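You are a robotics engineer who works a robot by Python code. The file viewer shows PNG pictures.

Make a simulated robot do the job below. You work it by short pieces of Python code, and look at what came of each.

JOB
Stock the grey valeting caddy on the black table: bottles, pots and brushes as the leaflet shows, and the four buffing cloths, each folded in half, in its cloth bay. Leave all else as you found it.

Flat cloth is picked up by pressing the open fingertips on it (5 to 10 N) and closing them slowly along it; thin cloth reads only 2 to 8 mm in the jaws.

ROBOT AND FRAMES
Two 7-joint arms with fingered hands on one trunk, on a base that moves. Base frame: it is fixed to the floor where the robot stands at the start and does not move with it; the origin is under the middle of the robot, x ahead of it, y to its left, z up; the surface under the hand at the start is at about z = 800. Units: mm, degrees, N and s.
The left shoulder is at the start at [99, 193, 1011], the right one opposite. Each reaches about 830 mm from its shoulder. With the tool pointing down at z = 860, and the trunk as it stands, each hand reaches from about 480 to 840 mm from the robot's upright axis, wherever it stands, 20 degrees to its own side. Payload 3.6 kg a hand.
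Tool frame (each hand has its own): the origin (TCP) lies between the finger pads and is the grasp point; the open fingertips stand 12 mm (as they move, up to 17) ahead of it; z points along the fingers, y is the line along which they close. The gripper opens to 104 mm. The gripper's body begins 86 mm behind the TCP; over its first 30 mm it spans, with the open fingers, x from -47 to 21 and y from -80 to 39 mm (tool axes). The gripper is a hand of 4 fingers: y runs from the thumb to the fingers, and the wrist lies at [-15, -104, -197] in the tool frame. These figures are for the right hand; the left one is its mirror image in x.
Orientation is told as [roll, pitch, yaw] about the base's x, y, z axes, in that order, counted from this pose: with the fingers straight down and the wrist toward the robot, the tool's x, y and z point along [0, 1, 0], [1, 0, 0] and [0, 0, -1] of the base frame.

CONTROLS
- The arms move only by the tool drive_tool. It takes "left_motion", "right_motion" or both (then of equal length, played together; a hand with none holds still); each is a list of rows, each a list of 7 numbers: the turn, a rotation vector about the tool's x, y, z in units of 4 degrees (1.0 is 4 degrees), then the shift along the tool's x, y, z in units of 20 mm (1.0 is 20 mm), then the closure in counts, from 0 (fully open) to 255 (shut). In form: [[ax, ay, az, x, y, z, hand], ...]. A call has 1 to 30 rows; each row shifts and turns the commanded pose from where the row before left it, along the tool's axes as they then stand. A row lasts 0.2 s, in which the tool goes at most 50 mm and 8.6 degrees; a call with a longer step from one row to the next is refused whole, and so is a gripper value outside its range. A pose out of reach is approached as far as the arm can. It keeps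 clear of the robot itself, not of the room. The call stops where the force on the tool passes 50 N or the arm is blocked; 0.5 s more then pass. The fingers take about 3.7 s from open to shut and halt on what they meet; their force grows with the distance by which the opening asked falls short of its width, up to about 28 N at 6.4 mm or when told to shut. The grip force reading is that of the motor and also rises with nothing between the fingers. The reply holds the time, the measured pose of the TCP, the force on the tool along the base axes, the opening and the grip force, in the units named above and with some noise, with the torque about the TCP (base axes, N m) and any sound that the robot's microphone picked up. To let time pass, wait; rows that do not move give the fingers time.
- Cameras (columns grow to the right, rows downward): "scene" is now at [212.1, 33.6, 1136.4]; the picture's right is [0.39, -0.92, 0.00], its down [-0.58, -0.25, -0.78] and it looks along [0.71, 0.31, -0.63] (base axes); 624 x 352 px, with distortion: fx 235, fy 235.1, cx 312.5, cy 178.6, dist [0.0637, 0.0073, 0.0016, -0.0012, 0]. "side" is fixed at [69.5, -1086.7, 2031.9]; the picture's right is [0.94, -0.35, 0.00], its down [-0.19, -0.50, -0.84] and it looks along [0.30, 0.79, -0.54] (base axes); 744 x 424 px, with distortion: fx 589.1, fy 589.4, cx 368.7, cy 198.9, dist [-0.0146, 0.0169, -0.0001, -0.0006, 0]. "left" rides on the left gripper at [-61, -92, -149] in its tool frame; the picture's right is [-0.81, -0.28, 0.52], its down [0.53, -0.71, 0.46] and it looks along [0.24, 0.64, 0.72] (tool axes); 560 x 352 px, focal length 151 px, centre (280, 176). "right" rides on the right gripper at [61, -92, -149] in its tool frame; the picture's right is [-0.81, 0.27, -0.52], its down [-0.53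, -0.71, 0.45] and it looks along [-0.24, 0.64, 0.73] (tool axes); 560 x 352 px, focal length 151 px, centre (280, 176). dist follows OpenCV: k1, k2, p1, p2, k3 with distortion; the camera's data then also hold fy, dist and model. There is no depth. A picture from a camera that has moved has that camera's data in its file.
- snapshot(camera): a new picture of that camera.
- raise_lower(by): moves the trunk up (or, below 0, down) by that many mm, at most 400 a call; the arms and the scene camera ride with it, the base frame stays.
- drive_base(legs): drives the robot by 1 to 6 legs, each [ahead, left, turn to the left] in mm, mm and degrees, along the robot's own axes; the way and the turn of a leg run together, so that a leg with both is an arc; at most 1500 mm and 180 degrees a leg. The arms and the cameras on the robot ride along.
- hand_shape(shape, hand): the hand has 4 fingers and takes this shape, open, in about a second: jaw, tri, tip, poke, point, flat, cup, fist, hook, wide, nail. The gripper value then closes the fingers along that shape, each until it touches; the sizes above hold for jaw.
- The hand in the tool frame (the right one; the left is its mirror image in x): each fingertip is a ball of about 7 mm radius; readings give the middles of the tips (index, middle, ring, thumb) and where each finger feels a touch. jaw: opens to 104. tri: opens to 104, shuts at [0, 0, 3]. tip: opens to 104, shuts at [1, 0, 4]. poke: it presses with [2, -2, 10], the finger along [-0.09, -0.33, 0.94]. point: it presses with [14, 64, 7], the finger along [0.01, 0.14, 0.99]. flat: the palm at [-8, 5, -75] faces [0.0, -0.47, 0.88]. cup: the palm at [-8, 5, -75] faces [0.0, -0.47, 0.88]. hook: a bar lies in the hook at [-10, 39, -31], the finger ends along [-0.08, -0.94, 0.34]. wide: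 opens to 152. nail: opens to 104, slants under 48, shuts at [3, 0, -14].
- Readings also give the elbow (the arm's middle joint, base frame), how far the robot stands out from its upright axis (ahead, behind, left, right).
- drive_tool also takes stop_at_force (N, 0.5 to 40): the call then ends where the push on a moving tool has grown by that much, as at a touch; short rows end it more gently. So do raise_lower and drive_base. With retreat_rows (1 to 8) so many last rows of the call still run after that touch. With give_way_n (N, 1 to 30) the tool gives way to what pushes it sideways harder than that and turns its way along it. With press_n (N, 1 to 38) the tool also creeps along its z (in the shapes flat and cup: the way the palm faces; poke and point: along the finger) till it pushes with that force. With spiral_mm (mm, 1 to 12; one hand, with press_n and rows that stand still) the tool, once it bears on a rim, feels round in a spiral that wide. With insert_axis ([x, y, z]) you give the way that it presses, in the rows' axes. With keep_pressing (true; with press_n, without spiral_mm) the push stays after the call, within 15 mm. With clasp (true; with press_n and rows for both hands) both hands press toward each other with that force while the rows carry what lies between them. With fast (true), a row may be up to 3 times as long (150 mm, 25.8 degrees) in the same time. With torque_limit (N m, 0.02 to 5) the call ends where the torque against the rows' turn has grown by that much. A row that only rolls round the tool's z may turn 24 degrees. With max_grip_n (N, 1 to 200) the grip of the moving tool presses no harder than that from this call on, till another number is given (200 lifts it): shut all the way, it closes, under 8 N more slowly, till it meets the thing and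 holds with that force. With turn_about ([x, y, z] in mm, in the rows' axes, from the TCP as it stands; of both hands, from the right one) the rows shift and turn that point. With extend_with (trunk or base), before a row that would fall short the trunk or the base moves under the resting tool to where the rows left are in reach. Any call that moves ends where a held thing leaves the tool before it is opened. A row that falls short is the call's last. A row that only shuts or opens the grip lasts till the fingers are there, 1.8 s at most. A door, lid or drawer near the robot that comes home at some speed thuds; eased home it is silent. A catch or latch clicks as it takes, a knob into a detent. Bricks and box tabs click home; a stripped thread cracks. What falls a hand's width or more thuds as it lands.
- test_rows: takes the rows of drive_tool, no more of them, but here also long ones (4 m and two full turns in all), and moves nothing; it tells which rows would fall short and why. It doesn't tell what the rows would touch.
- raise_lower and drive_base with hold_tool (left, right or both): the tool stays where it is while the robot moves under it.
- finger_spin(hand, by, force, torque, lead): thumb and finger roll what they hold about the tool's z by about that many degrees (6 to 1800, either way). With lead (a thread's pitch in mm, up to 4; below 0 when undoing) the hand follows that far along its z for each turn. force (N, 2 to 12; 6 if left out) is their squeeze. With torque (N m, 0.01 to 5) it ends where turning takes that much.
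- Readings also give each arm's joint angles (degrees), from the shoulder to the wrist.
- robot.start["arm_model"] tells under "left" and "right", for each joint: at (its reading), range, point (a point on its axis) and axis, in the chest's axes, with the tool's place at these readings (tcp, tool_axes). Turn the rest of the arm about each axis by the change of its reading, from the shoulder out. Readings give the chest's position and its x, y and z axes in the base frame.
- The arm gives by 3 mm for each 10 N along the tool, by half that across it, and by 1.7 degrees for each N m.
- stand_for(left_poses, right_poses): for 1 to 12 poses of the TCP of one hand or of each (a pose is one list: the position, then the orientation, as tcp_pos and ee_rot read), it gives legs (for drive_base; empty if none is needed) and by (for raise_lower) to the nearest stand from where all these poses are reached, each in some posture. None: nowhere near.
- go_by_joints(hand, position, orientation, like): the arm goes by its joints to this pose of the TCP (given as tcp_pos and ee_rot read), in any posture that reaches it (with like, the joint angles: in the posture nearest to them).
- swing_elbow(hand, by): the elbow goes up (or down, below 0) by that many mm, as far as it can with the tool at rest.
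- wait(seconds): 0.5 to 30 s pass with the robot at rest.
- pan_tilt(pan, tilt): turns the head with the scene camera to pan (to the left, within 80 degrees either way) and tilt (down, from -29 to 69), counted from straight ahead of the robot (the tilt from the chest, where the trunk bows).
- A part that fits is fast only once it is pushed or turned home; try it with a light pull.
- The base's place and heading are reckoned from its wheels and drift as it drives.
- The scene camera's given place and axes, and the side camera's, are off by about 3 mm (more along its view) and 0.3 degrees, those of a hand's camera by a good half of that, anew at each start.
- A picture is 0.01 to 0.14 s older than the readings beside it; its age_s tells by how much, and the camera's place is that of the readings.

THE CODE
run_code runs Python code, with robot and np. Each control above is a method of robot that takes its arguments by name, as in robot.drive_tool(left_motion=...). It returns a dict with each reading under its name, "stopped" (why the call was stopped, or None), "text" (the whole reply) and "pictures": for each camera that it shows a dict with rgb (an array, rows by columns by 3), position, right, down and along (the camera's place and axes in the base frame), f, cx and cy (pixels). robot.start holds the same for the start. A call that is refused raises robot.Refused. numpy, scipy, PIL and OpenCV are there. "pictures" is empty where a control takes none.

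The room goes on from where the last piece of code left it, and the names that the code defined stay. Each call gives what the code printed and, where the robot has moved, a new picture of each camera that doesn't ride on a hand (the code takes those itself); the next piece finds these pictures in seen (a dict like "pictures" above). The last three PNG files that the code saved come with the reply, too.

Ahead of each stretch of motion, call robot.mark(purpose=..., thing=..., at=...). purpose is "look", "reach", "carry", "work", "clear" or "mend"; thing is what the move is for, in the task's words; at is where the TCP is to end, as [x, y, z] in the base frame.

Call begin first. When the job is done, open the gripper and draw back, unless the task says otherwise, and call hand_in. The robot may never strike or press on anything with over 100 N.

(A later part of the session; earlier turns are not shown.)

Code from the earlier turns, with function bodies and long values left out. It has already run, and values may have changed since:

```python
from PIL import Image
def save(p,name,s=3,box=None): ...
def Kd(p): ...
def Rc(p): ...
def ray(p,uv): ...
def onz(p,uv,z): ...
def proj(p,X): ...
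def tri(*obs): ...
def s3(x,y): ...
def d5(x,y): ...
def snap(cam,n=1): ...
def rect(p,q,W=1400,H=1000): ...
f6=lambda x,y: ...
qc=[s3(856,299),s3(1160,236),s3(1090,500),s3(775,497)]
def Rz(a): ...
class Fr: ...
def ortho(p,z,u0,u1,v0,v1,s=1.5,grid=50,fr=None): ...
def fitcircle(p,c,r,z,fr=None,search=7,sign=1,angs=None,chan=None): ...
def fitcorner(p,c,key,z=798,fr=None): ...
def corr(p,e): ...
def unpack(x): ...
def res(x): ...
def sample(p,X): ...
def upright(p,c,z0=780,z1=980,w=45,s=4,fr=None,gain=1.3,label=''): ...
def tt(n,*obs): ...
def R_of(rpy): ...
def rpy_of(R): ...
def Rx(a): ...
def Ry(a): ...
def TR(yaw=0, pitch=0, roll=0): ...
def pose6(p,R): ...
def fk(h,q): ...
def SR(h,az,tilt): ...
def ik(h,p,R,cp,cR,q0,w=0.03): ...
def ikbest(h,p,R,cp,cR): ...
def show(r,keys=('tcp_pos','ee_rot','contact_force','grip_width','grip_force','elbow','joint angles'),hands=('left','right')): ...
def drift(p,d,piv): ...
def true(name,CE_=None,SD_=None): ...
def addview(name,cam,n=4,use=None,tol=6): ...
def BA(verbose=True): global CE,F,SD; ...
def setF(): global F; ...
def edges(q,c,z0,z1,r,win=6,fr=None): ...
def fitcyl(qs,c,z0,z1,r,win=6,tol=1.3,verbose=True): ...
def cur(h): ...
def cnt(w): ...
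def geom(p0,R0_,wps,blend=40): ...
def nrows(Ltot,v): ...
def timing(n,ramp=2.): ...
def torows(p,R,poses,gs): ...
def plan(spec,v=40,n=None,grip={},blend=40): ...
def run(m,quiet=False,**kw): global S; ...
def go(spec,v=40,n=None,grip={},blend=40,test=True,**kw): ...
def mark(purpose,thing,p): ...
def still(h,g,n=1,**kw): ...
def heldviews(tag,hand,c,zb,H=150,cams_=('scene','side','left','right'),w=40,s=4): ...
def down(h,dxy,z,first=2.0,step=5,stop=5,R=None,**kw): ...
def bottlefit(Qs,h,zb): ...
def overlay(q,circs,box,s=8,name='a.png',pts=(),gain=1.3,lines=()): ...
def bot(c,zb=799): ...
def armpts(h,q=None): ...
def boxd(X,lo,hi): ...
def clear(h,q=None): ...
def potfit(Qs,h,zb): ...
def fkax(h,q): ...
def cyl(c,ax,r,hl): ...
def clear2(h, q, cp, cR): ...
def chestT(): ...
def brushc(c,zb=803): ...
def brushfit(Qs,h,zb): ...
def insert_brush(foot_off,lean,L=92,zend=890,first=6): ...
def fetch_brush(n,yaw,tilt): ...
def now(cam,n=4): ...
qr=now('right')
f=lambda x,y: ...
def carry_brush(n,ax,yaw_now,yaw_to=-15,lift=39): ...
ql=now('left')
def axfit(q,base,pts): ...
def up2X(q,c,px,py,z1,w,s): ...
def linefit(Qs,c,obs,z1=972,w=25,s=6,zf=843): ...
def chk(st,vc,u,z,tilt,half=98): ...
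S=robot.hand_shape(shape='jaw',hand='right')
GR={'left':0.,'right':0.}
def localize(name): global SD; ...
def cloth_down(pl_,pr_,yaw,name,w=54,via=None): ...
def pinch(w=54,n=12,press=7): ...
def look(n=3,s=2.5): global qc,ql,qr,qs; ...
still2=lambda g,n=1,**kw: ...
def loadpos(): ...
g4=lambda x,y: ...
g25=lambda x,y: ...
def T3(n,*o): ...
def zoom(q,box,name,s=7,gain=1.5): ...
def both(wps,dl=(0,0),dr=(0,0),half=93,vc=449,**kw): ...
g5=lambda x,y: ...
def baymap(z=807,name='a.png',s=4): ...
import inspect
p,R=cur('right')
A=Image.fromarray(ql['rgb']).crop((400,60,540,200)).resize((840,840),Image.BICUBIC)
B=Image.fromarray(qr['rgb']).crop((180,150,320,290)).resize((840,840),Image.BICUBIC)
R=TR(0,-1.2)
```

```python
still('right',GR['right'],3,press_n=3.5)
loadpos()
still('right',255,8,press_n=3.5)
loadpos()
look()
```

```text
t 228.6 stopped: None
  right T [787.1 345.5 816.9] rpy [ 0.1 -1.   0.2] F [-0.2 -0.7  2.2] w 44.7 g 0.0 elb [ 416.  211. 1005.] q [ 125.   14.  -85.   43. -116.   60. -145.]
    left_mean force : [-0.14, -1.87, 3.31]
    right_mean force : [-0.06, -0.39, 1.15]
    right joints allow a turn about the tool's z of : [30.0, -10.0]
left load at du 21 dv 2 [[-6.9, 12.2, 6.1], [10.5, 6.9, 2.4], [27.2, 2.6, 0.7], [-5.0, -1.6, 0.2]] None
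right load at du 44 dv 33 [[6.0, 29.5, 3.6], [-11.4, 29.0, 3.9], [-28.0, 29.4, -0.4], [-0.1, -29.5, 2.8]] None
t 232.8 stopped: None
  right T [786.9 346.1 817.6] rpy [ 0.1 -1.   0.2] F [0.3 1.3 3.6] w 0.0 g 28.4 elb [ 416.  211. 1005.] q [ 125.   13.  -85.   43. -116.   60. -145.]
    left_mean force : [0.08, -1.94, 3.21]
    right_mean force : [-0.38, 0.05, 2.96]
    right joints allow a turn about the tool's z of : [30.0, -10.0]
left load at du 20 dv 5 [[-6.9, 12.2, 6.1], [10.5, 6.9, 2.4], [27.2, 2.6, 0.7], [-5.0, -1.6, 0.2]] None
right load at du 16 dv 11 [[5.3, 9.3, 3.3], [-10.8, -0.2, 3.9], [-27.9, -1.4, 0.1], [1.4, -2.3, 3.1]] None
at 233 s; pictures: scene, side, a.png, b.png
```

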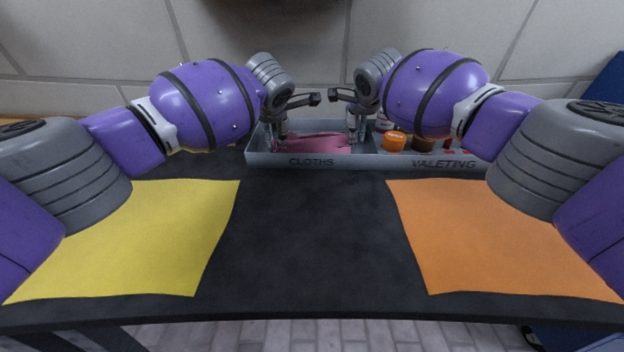

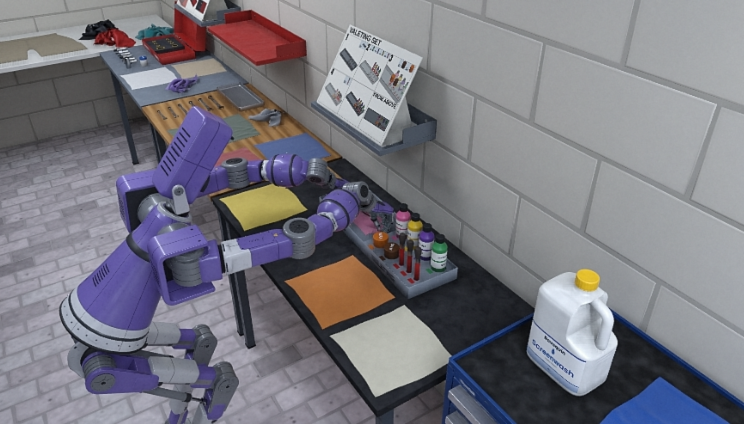

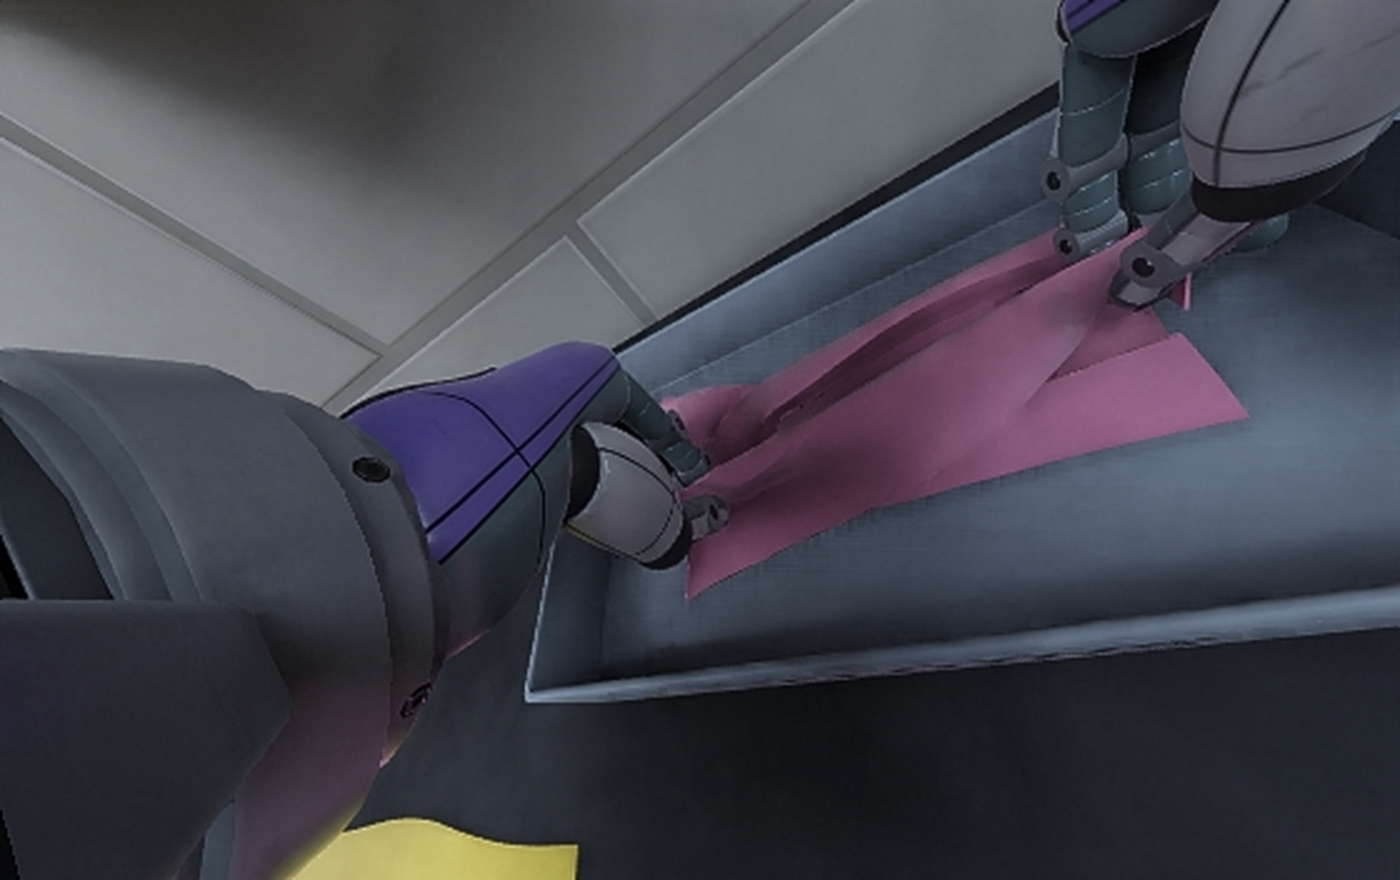

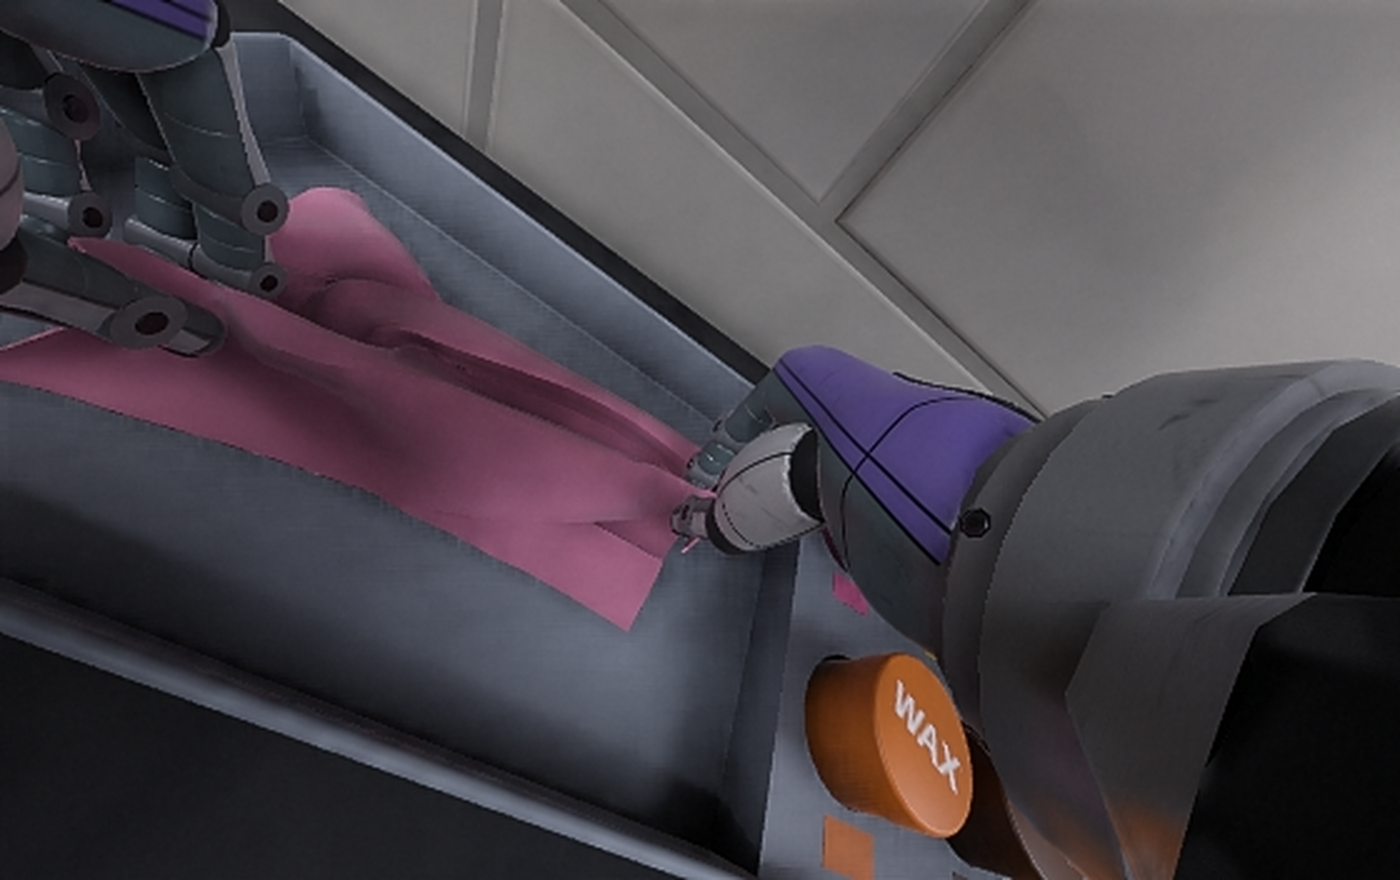

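```python
mark('mend','pink cloth',(760,449,885))
GR['left']=255;GR['right']=255
go({'left':[((752,534,845),TR(10,-3),20),((757,543,885),TR(4,-6))],'right':[((783,348,845),TR(0,-3),20),((765,354,885),TR(0,-6))]},v=14)
print(S['left_fingertips'],S['right_fingertips'])
look()
```

```text
t 234.6 stopped: None
  left T [757.2 544.1 883.5] rpy [-0.  -5.7  4.1] F [-0.1 -0.2 -0.2] w 2.3 g 27.9 elb [ 405.  720. 1012.] q [126.  20. -75.  64.  51. -72.  48.]
  right T [765.2 354.  882.5] rpy [-0.2 -5.7 -0.4] F [-0.4 -0.3 -0.3] w 0.0 g 27.7 elb [ 408.  174. 1034.] q [ 131.   20.  -85.   61. -120.   66. -133.]
    left joints allow a turn about the tool's z of : [60.0, -50.0]
    right joints allow a turn about the tool's z of : [50.0, -20.0]
[[-6.9, 13.0, 6.1], [10.0, 6.3, 2.2], [27.2, 2.6, 0.7], [-5.0, -1.6, 0.2]] [[5.3, 9.3, 3.3], [-10.8, -0.2, 3.9], [-27.9, -1.4, 0.1], [1.4, -2.3, 3.1]]
at 235 s; pictures: scene, side, a.png, b.png
```

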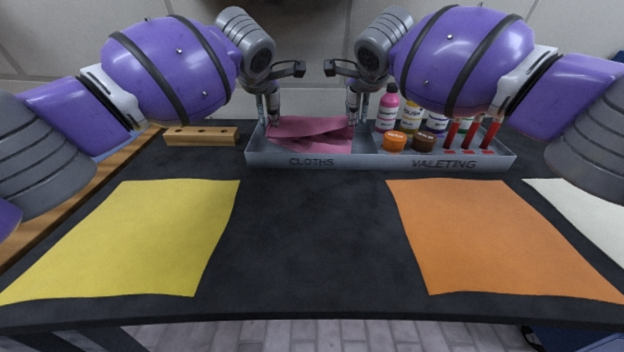

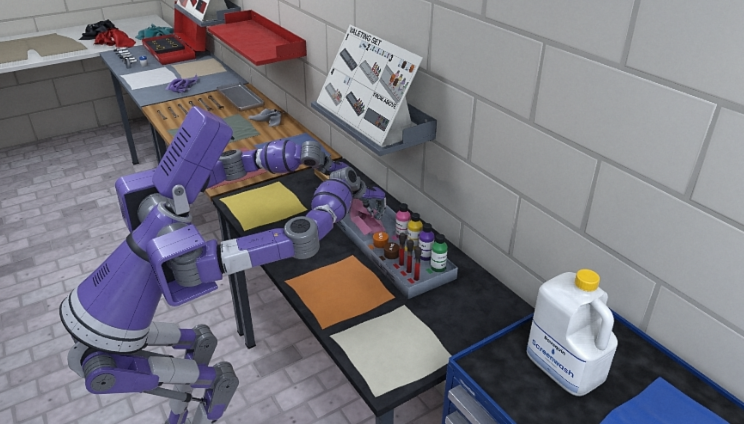

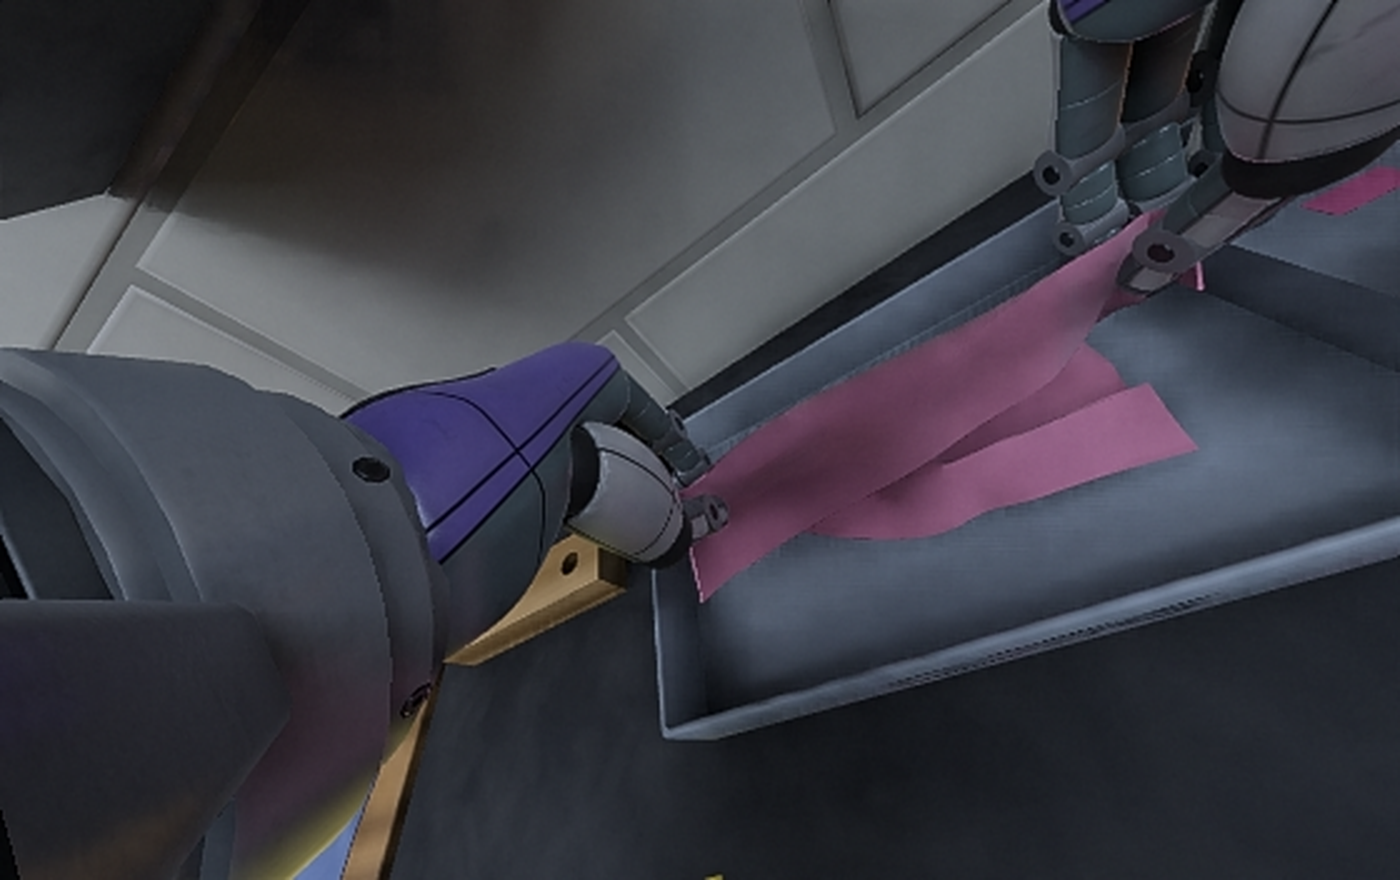

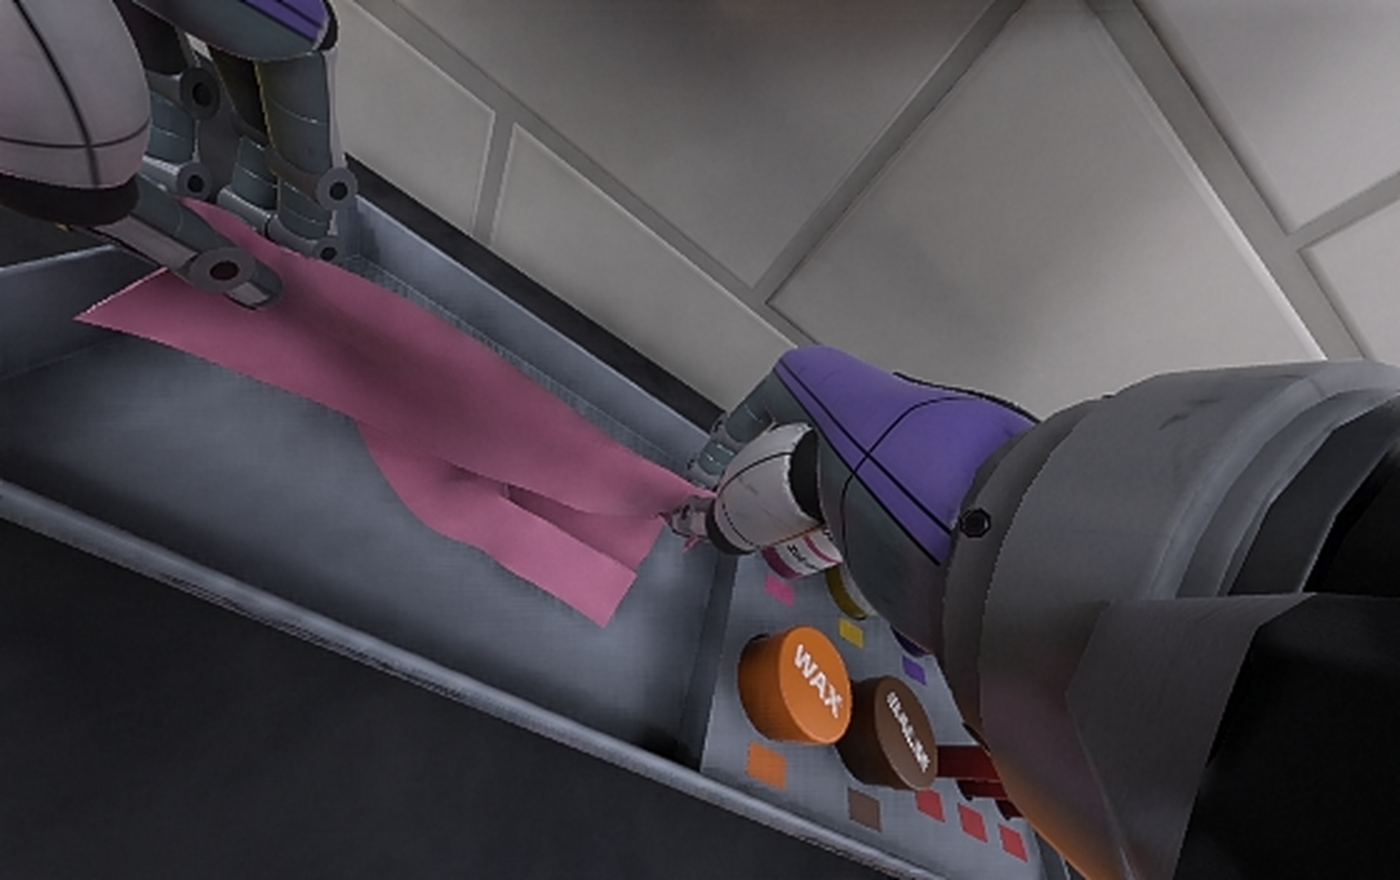

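```python
mark('mend','pink cloth',(712,449,1030))
go({'left':[((735,549,945),TR(0,-9),40),((712,551,1015),TR(0,-10))],'right':[((735,349,965),TR(0,-9),40),((712,347,1043),TR(0,-10))]},v=22)
look()
zoom(qc,(212,0,412,180),'c.png',5,1.3)
```

```text
t 237.2 stopped: None
  left T [ 712.3  550.3 1014.9] rpy [ -0.1 -10.1  -0. ] F [-0.2 -2.7  0.4] w 1.7 g 27.6 elb [ 389.  752. 1068.] q [136.  26. -70.  76.  57. -83.  46.]
  right T [ 712.3  347.4 1042.6] rpy [ -0.1 -10.2   0.1] F [-0.   2.4 -1. ] w 0.0 g 27.9 elb [ 384.  145. 1108.] q [ 145.   26.  -80.   73. -114.   79. -133.]
    left joints allow a turn about the tool's z of : [70.0, -70.0]
    right joints allow a turn about the tool's z of : [70.0, -30.0]
at 239 s; pictures: scene, side, a.png, b.png, c.png
```

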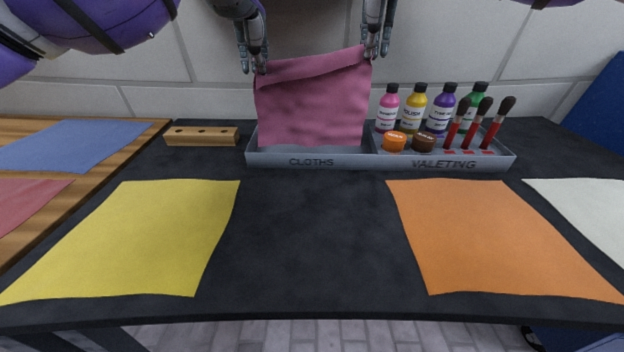

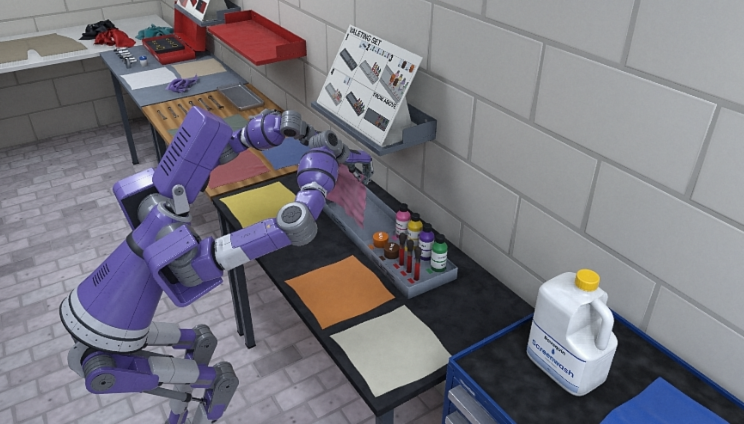

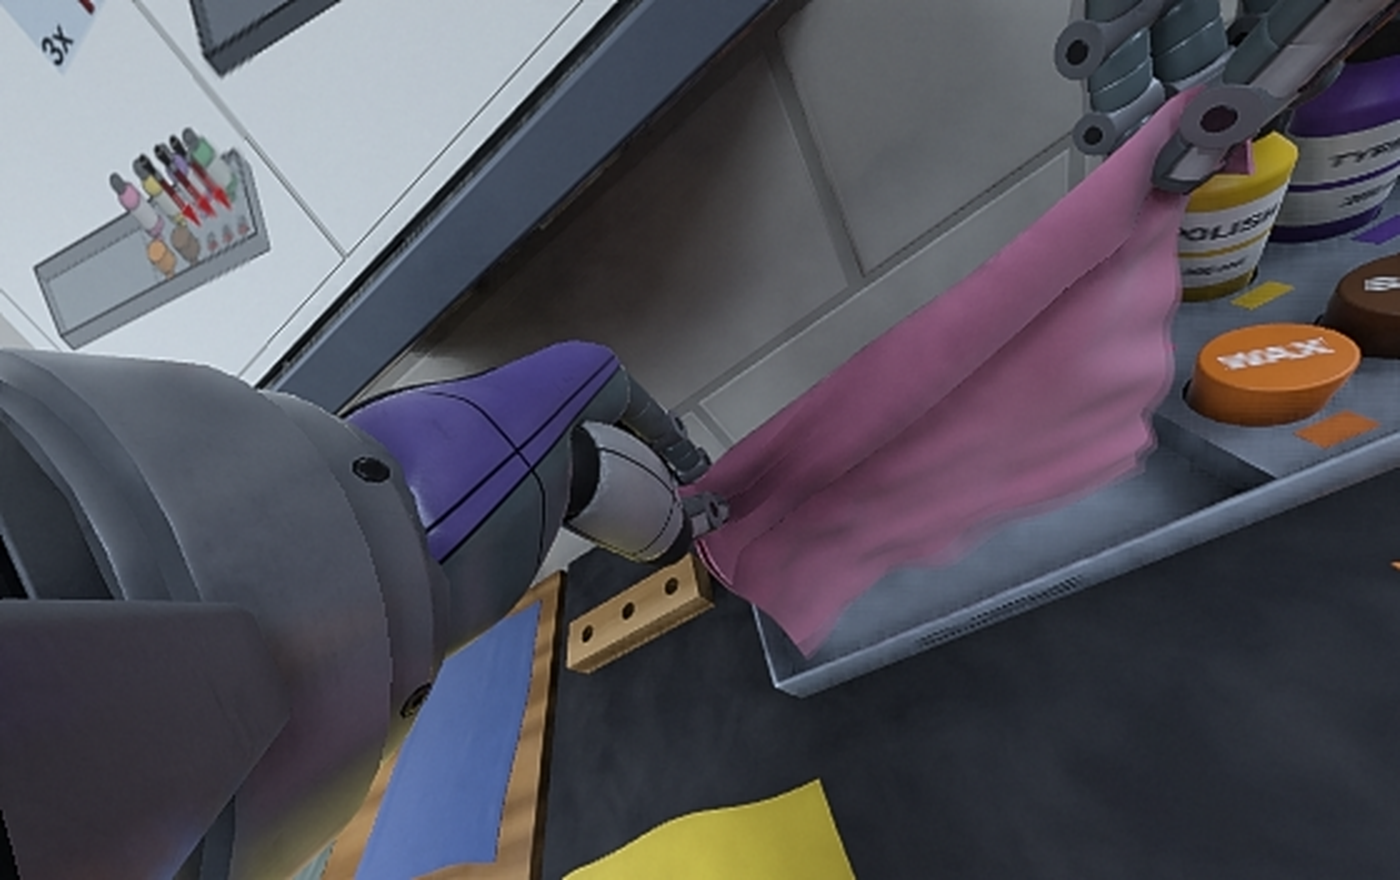

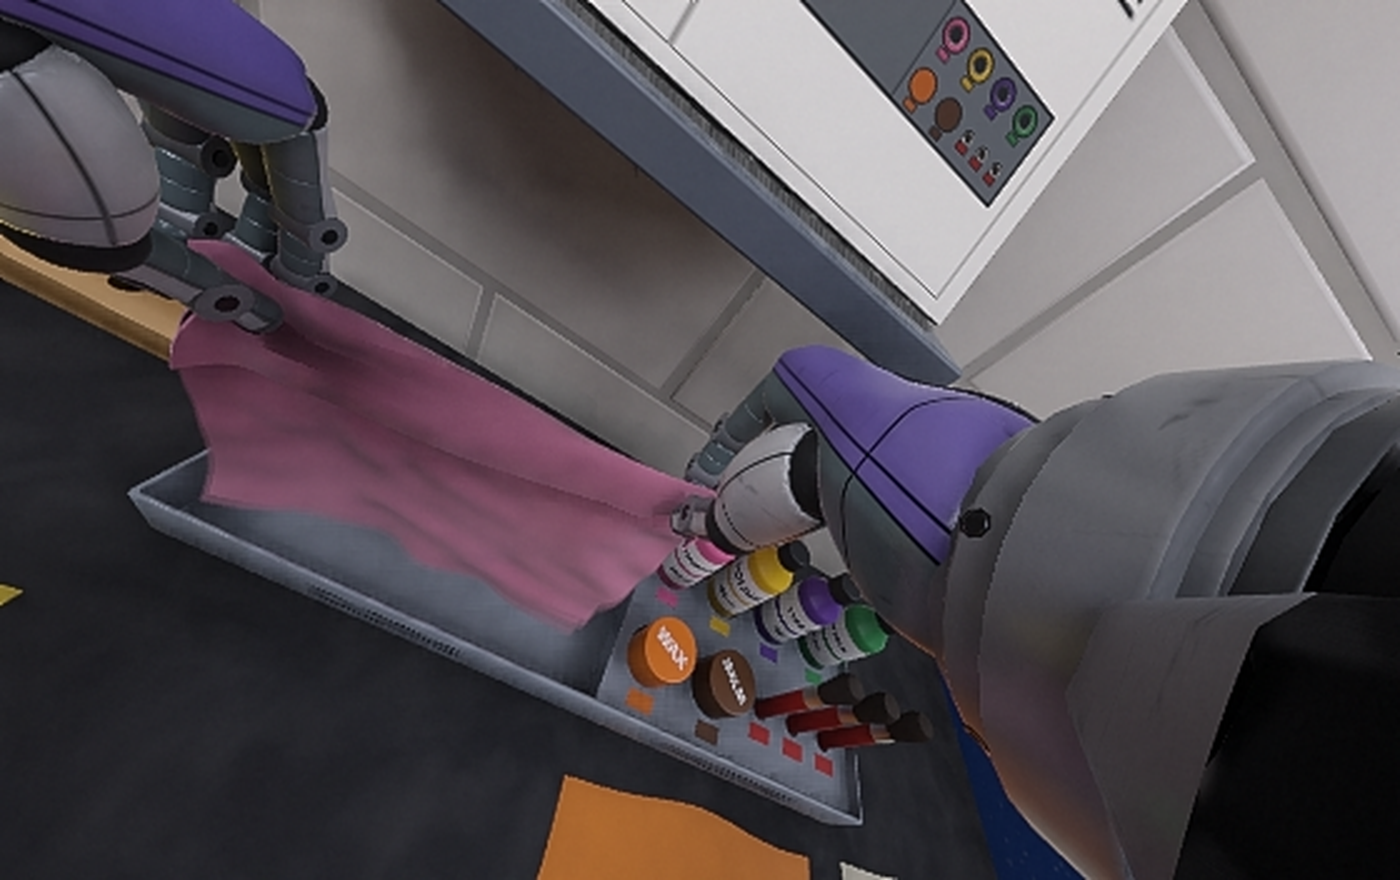

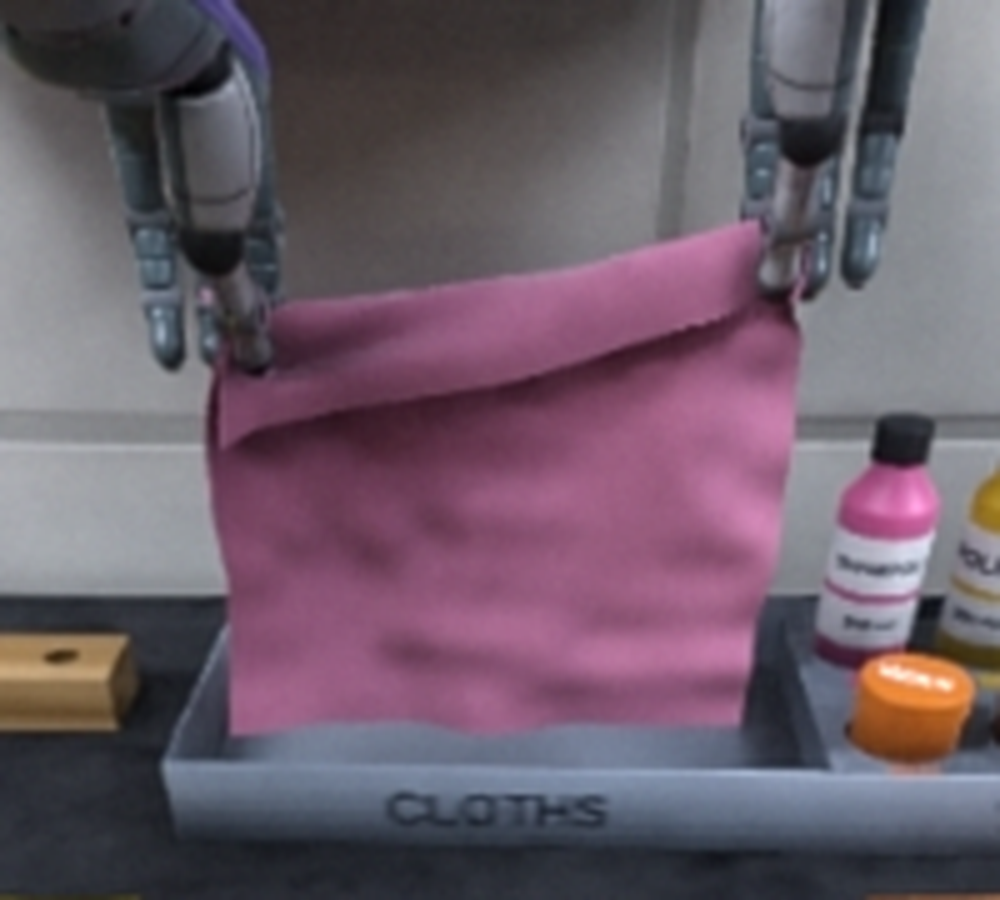

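```python
look()
zoom(qc,(212,0,412,180),'c.png',5,1.3)
```

```text
at 239 s; pictures: a.png, b.png, c.png
```

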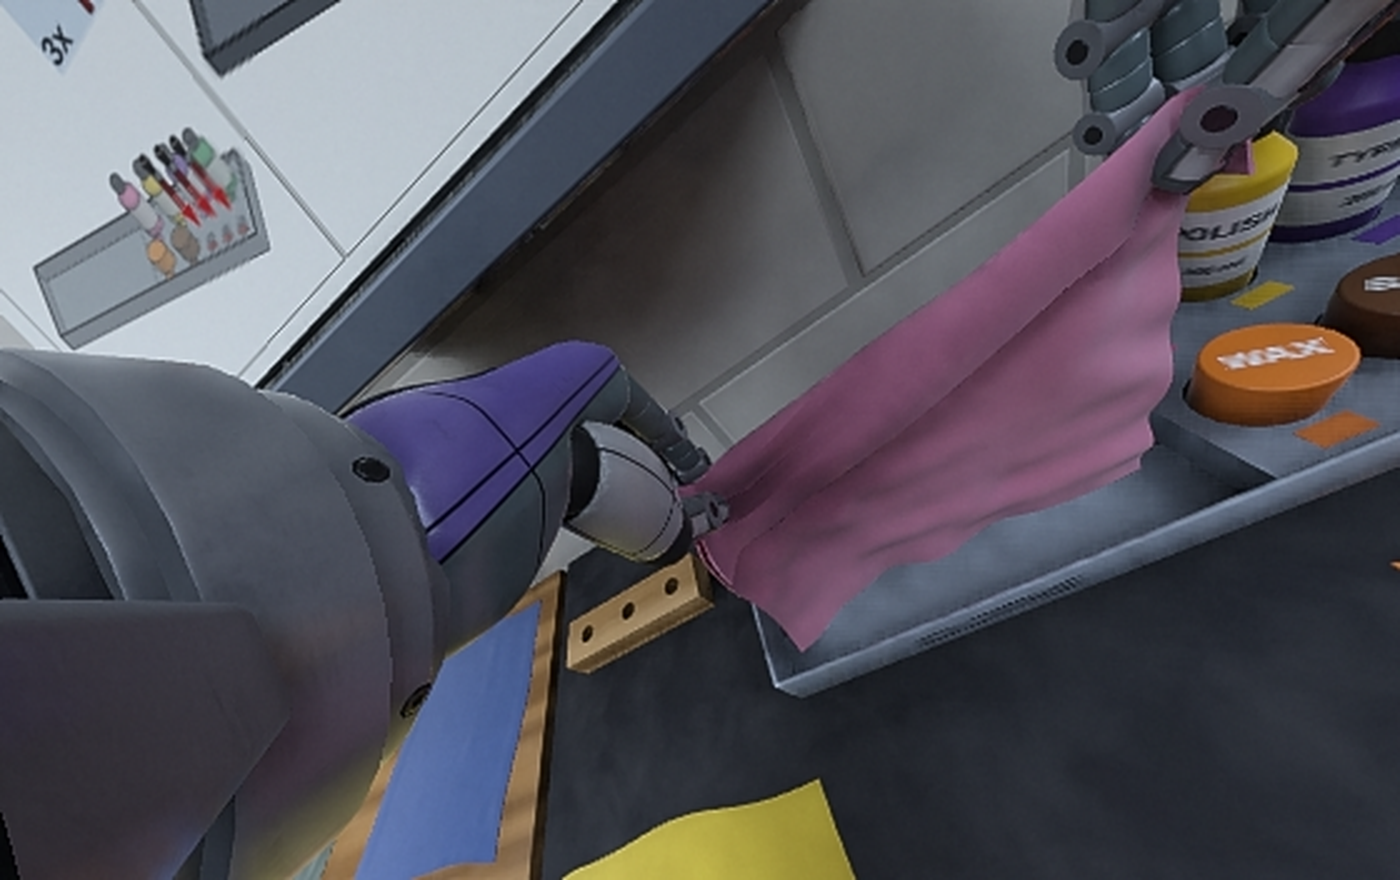

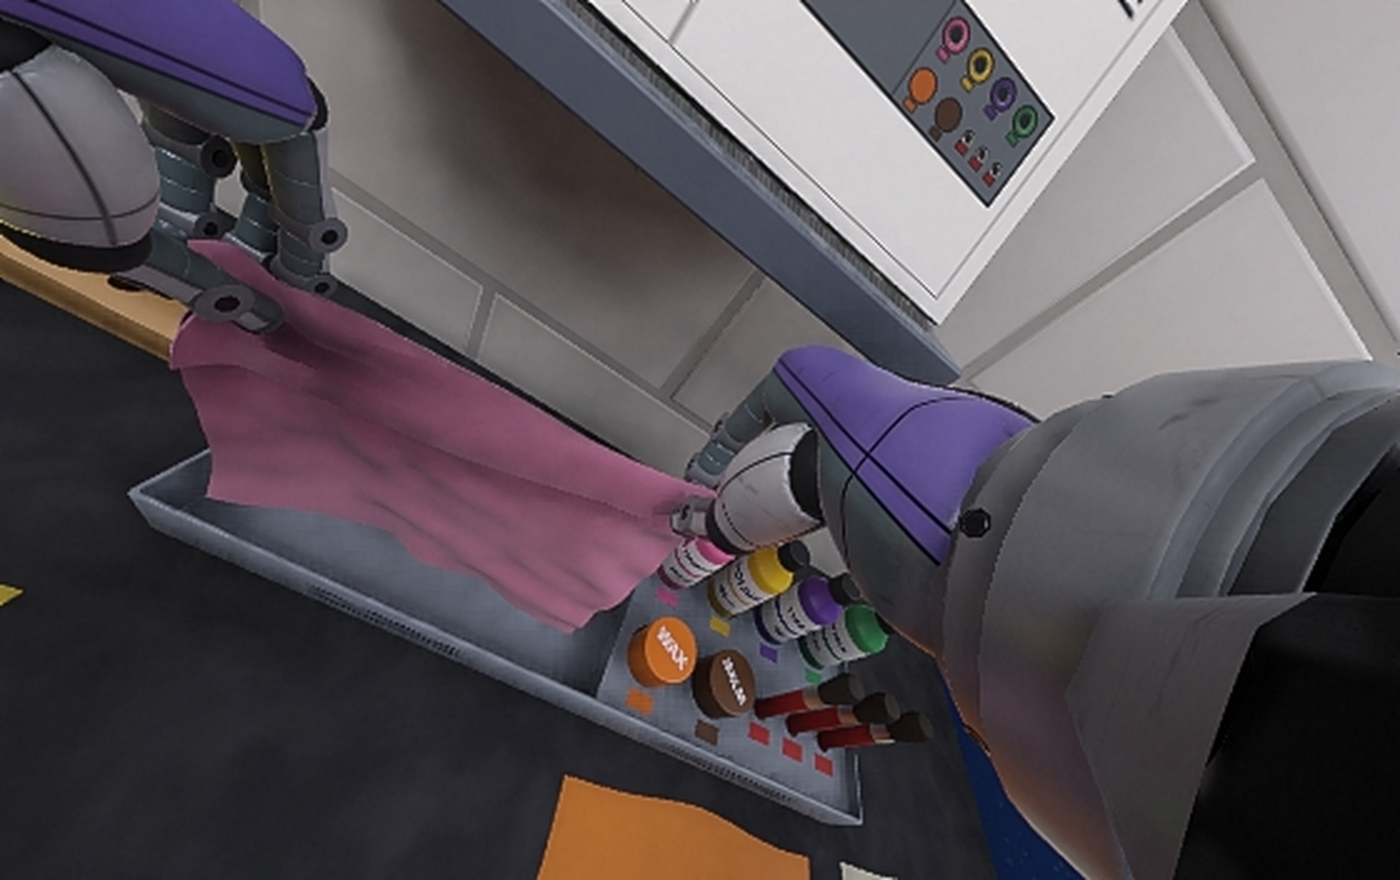

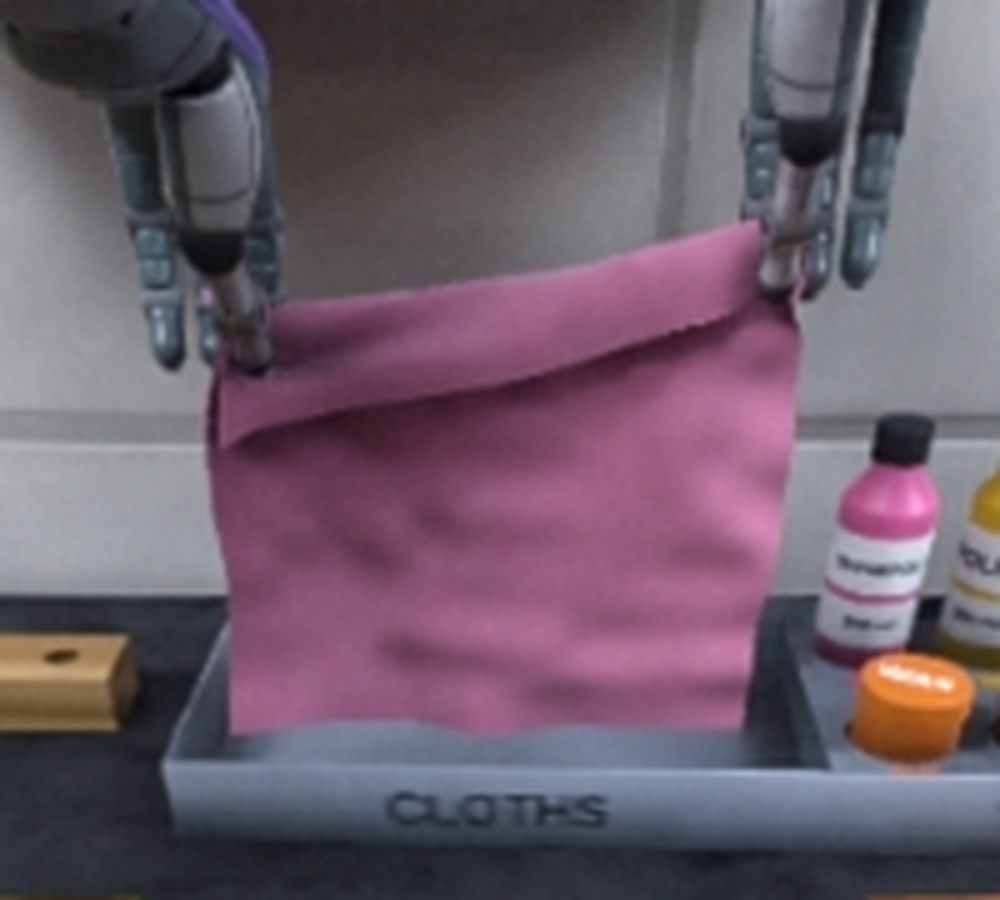

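```python
gz=lambda x,y:(212+(x+.5)/5-.5,(y+.5)/5-.5)
T3('BL',(ql,g25(803,652)),(qr,g25(209,498)),(qc,gz(231,735)))
T3('BR',(ql,g25(1140,469)),(qr,g25(572,634)),(qc,gz(744,727)))
T3('flapL',(ql,g25(733,585)),(qr,g25(172,369)),(qc,gz(224,449)))
T3('crestL',(qr,g25(188,241)),(qc,gz(205,290)))
T3('crestR',(ql,g25(1198,86)),(qr,g25(716,493)))
print(cur('left')[0],cur('right')[0])
```

```text
BL [695.1 575.9 850.3] [array([ 0.5, -0.1]), array([-0.7, -0.7]), array([0.1, 0.2])]
BR [711.8 335.  845.5] [array([ 1. , -0.8]), array([-0.7, -0.3]), array([0. , 0.3])]
flapL [690.5 558.3 981.8] [array([ 0.7, -0.1]), array([-0.4, -0.6]), array([-0.2,  0. ])]
crestL [ 708.7  560.2 1032.9] [array([0.3, 0.3]), array([-0.1, -0.1])]
crestR [ 718.2  343.2 1056. ] [array([-0.7, -0.4]), array([-0.1,  0.4])]
[ 712.3  550.3 1014.9] [ 712.3  347.4 1042.6]
at 239 s; pictures: none, as the robot has not moved
```

```python
def pair(wps,vl=544,vr=345,**kw):
    # wps: (uL,zL,uR,zR,tilt,blend)
    sp={'left':[((w[0],vl,w[1]),TR(0,-w[4]),w[5]) for w in wps],'right':[((w[2],vr,w[3]),TR(0,-w[4]),w[5]) for w in wps]}
    return go(sp,**kw)
mark('work','pink cloth',(830,445,876))
pair([(714,981,712,1010,10,15),(761,939,760,968,13,30),(815,886,815,915,17,20),(830,861,830,890,18,20)],v=14)
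look(); baymap(name='c.png')
```

```text
t 242.6 stopped: None
  left T [829.9 545.2 860.9] rpy [  0.  -17.7  -0.1] F [-0.3 -1.4  0.2] w 0.0 g 27.8 elb [411. 688. 995.] q [123.  14. -78.  47.  45. -51.  43.]
  right T [829.5 345.1 890. ] rpy [ -0.1 -17.6   0.1] F [-0.5  0.7 -0.7] w 0.0 g 28.7 elb [ 414.  198. 1023.] q [ 129.   16.  -85.   49. -127.   51. -136.]
    left joints allow a turn about the tool's z of : [30.0, -40.0]
    right joints allow a turn about the tool's z of : [40.0, -20.0]
at 243 s; pictures: scene, side, a.png, b.png, c.png
```

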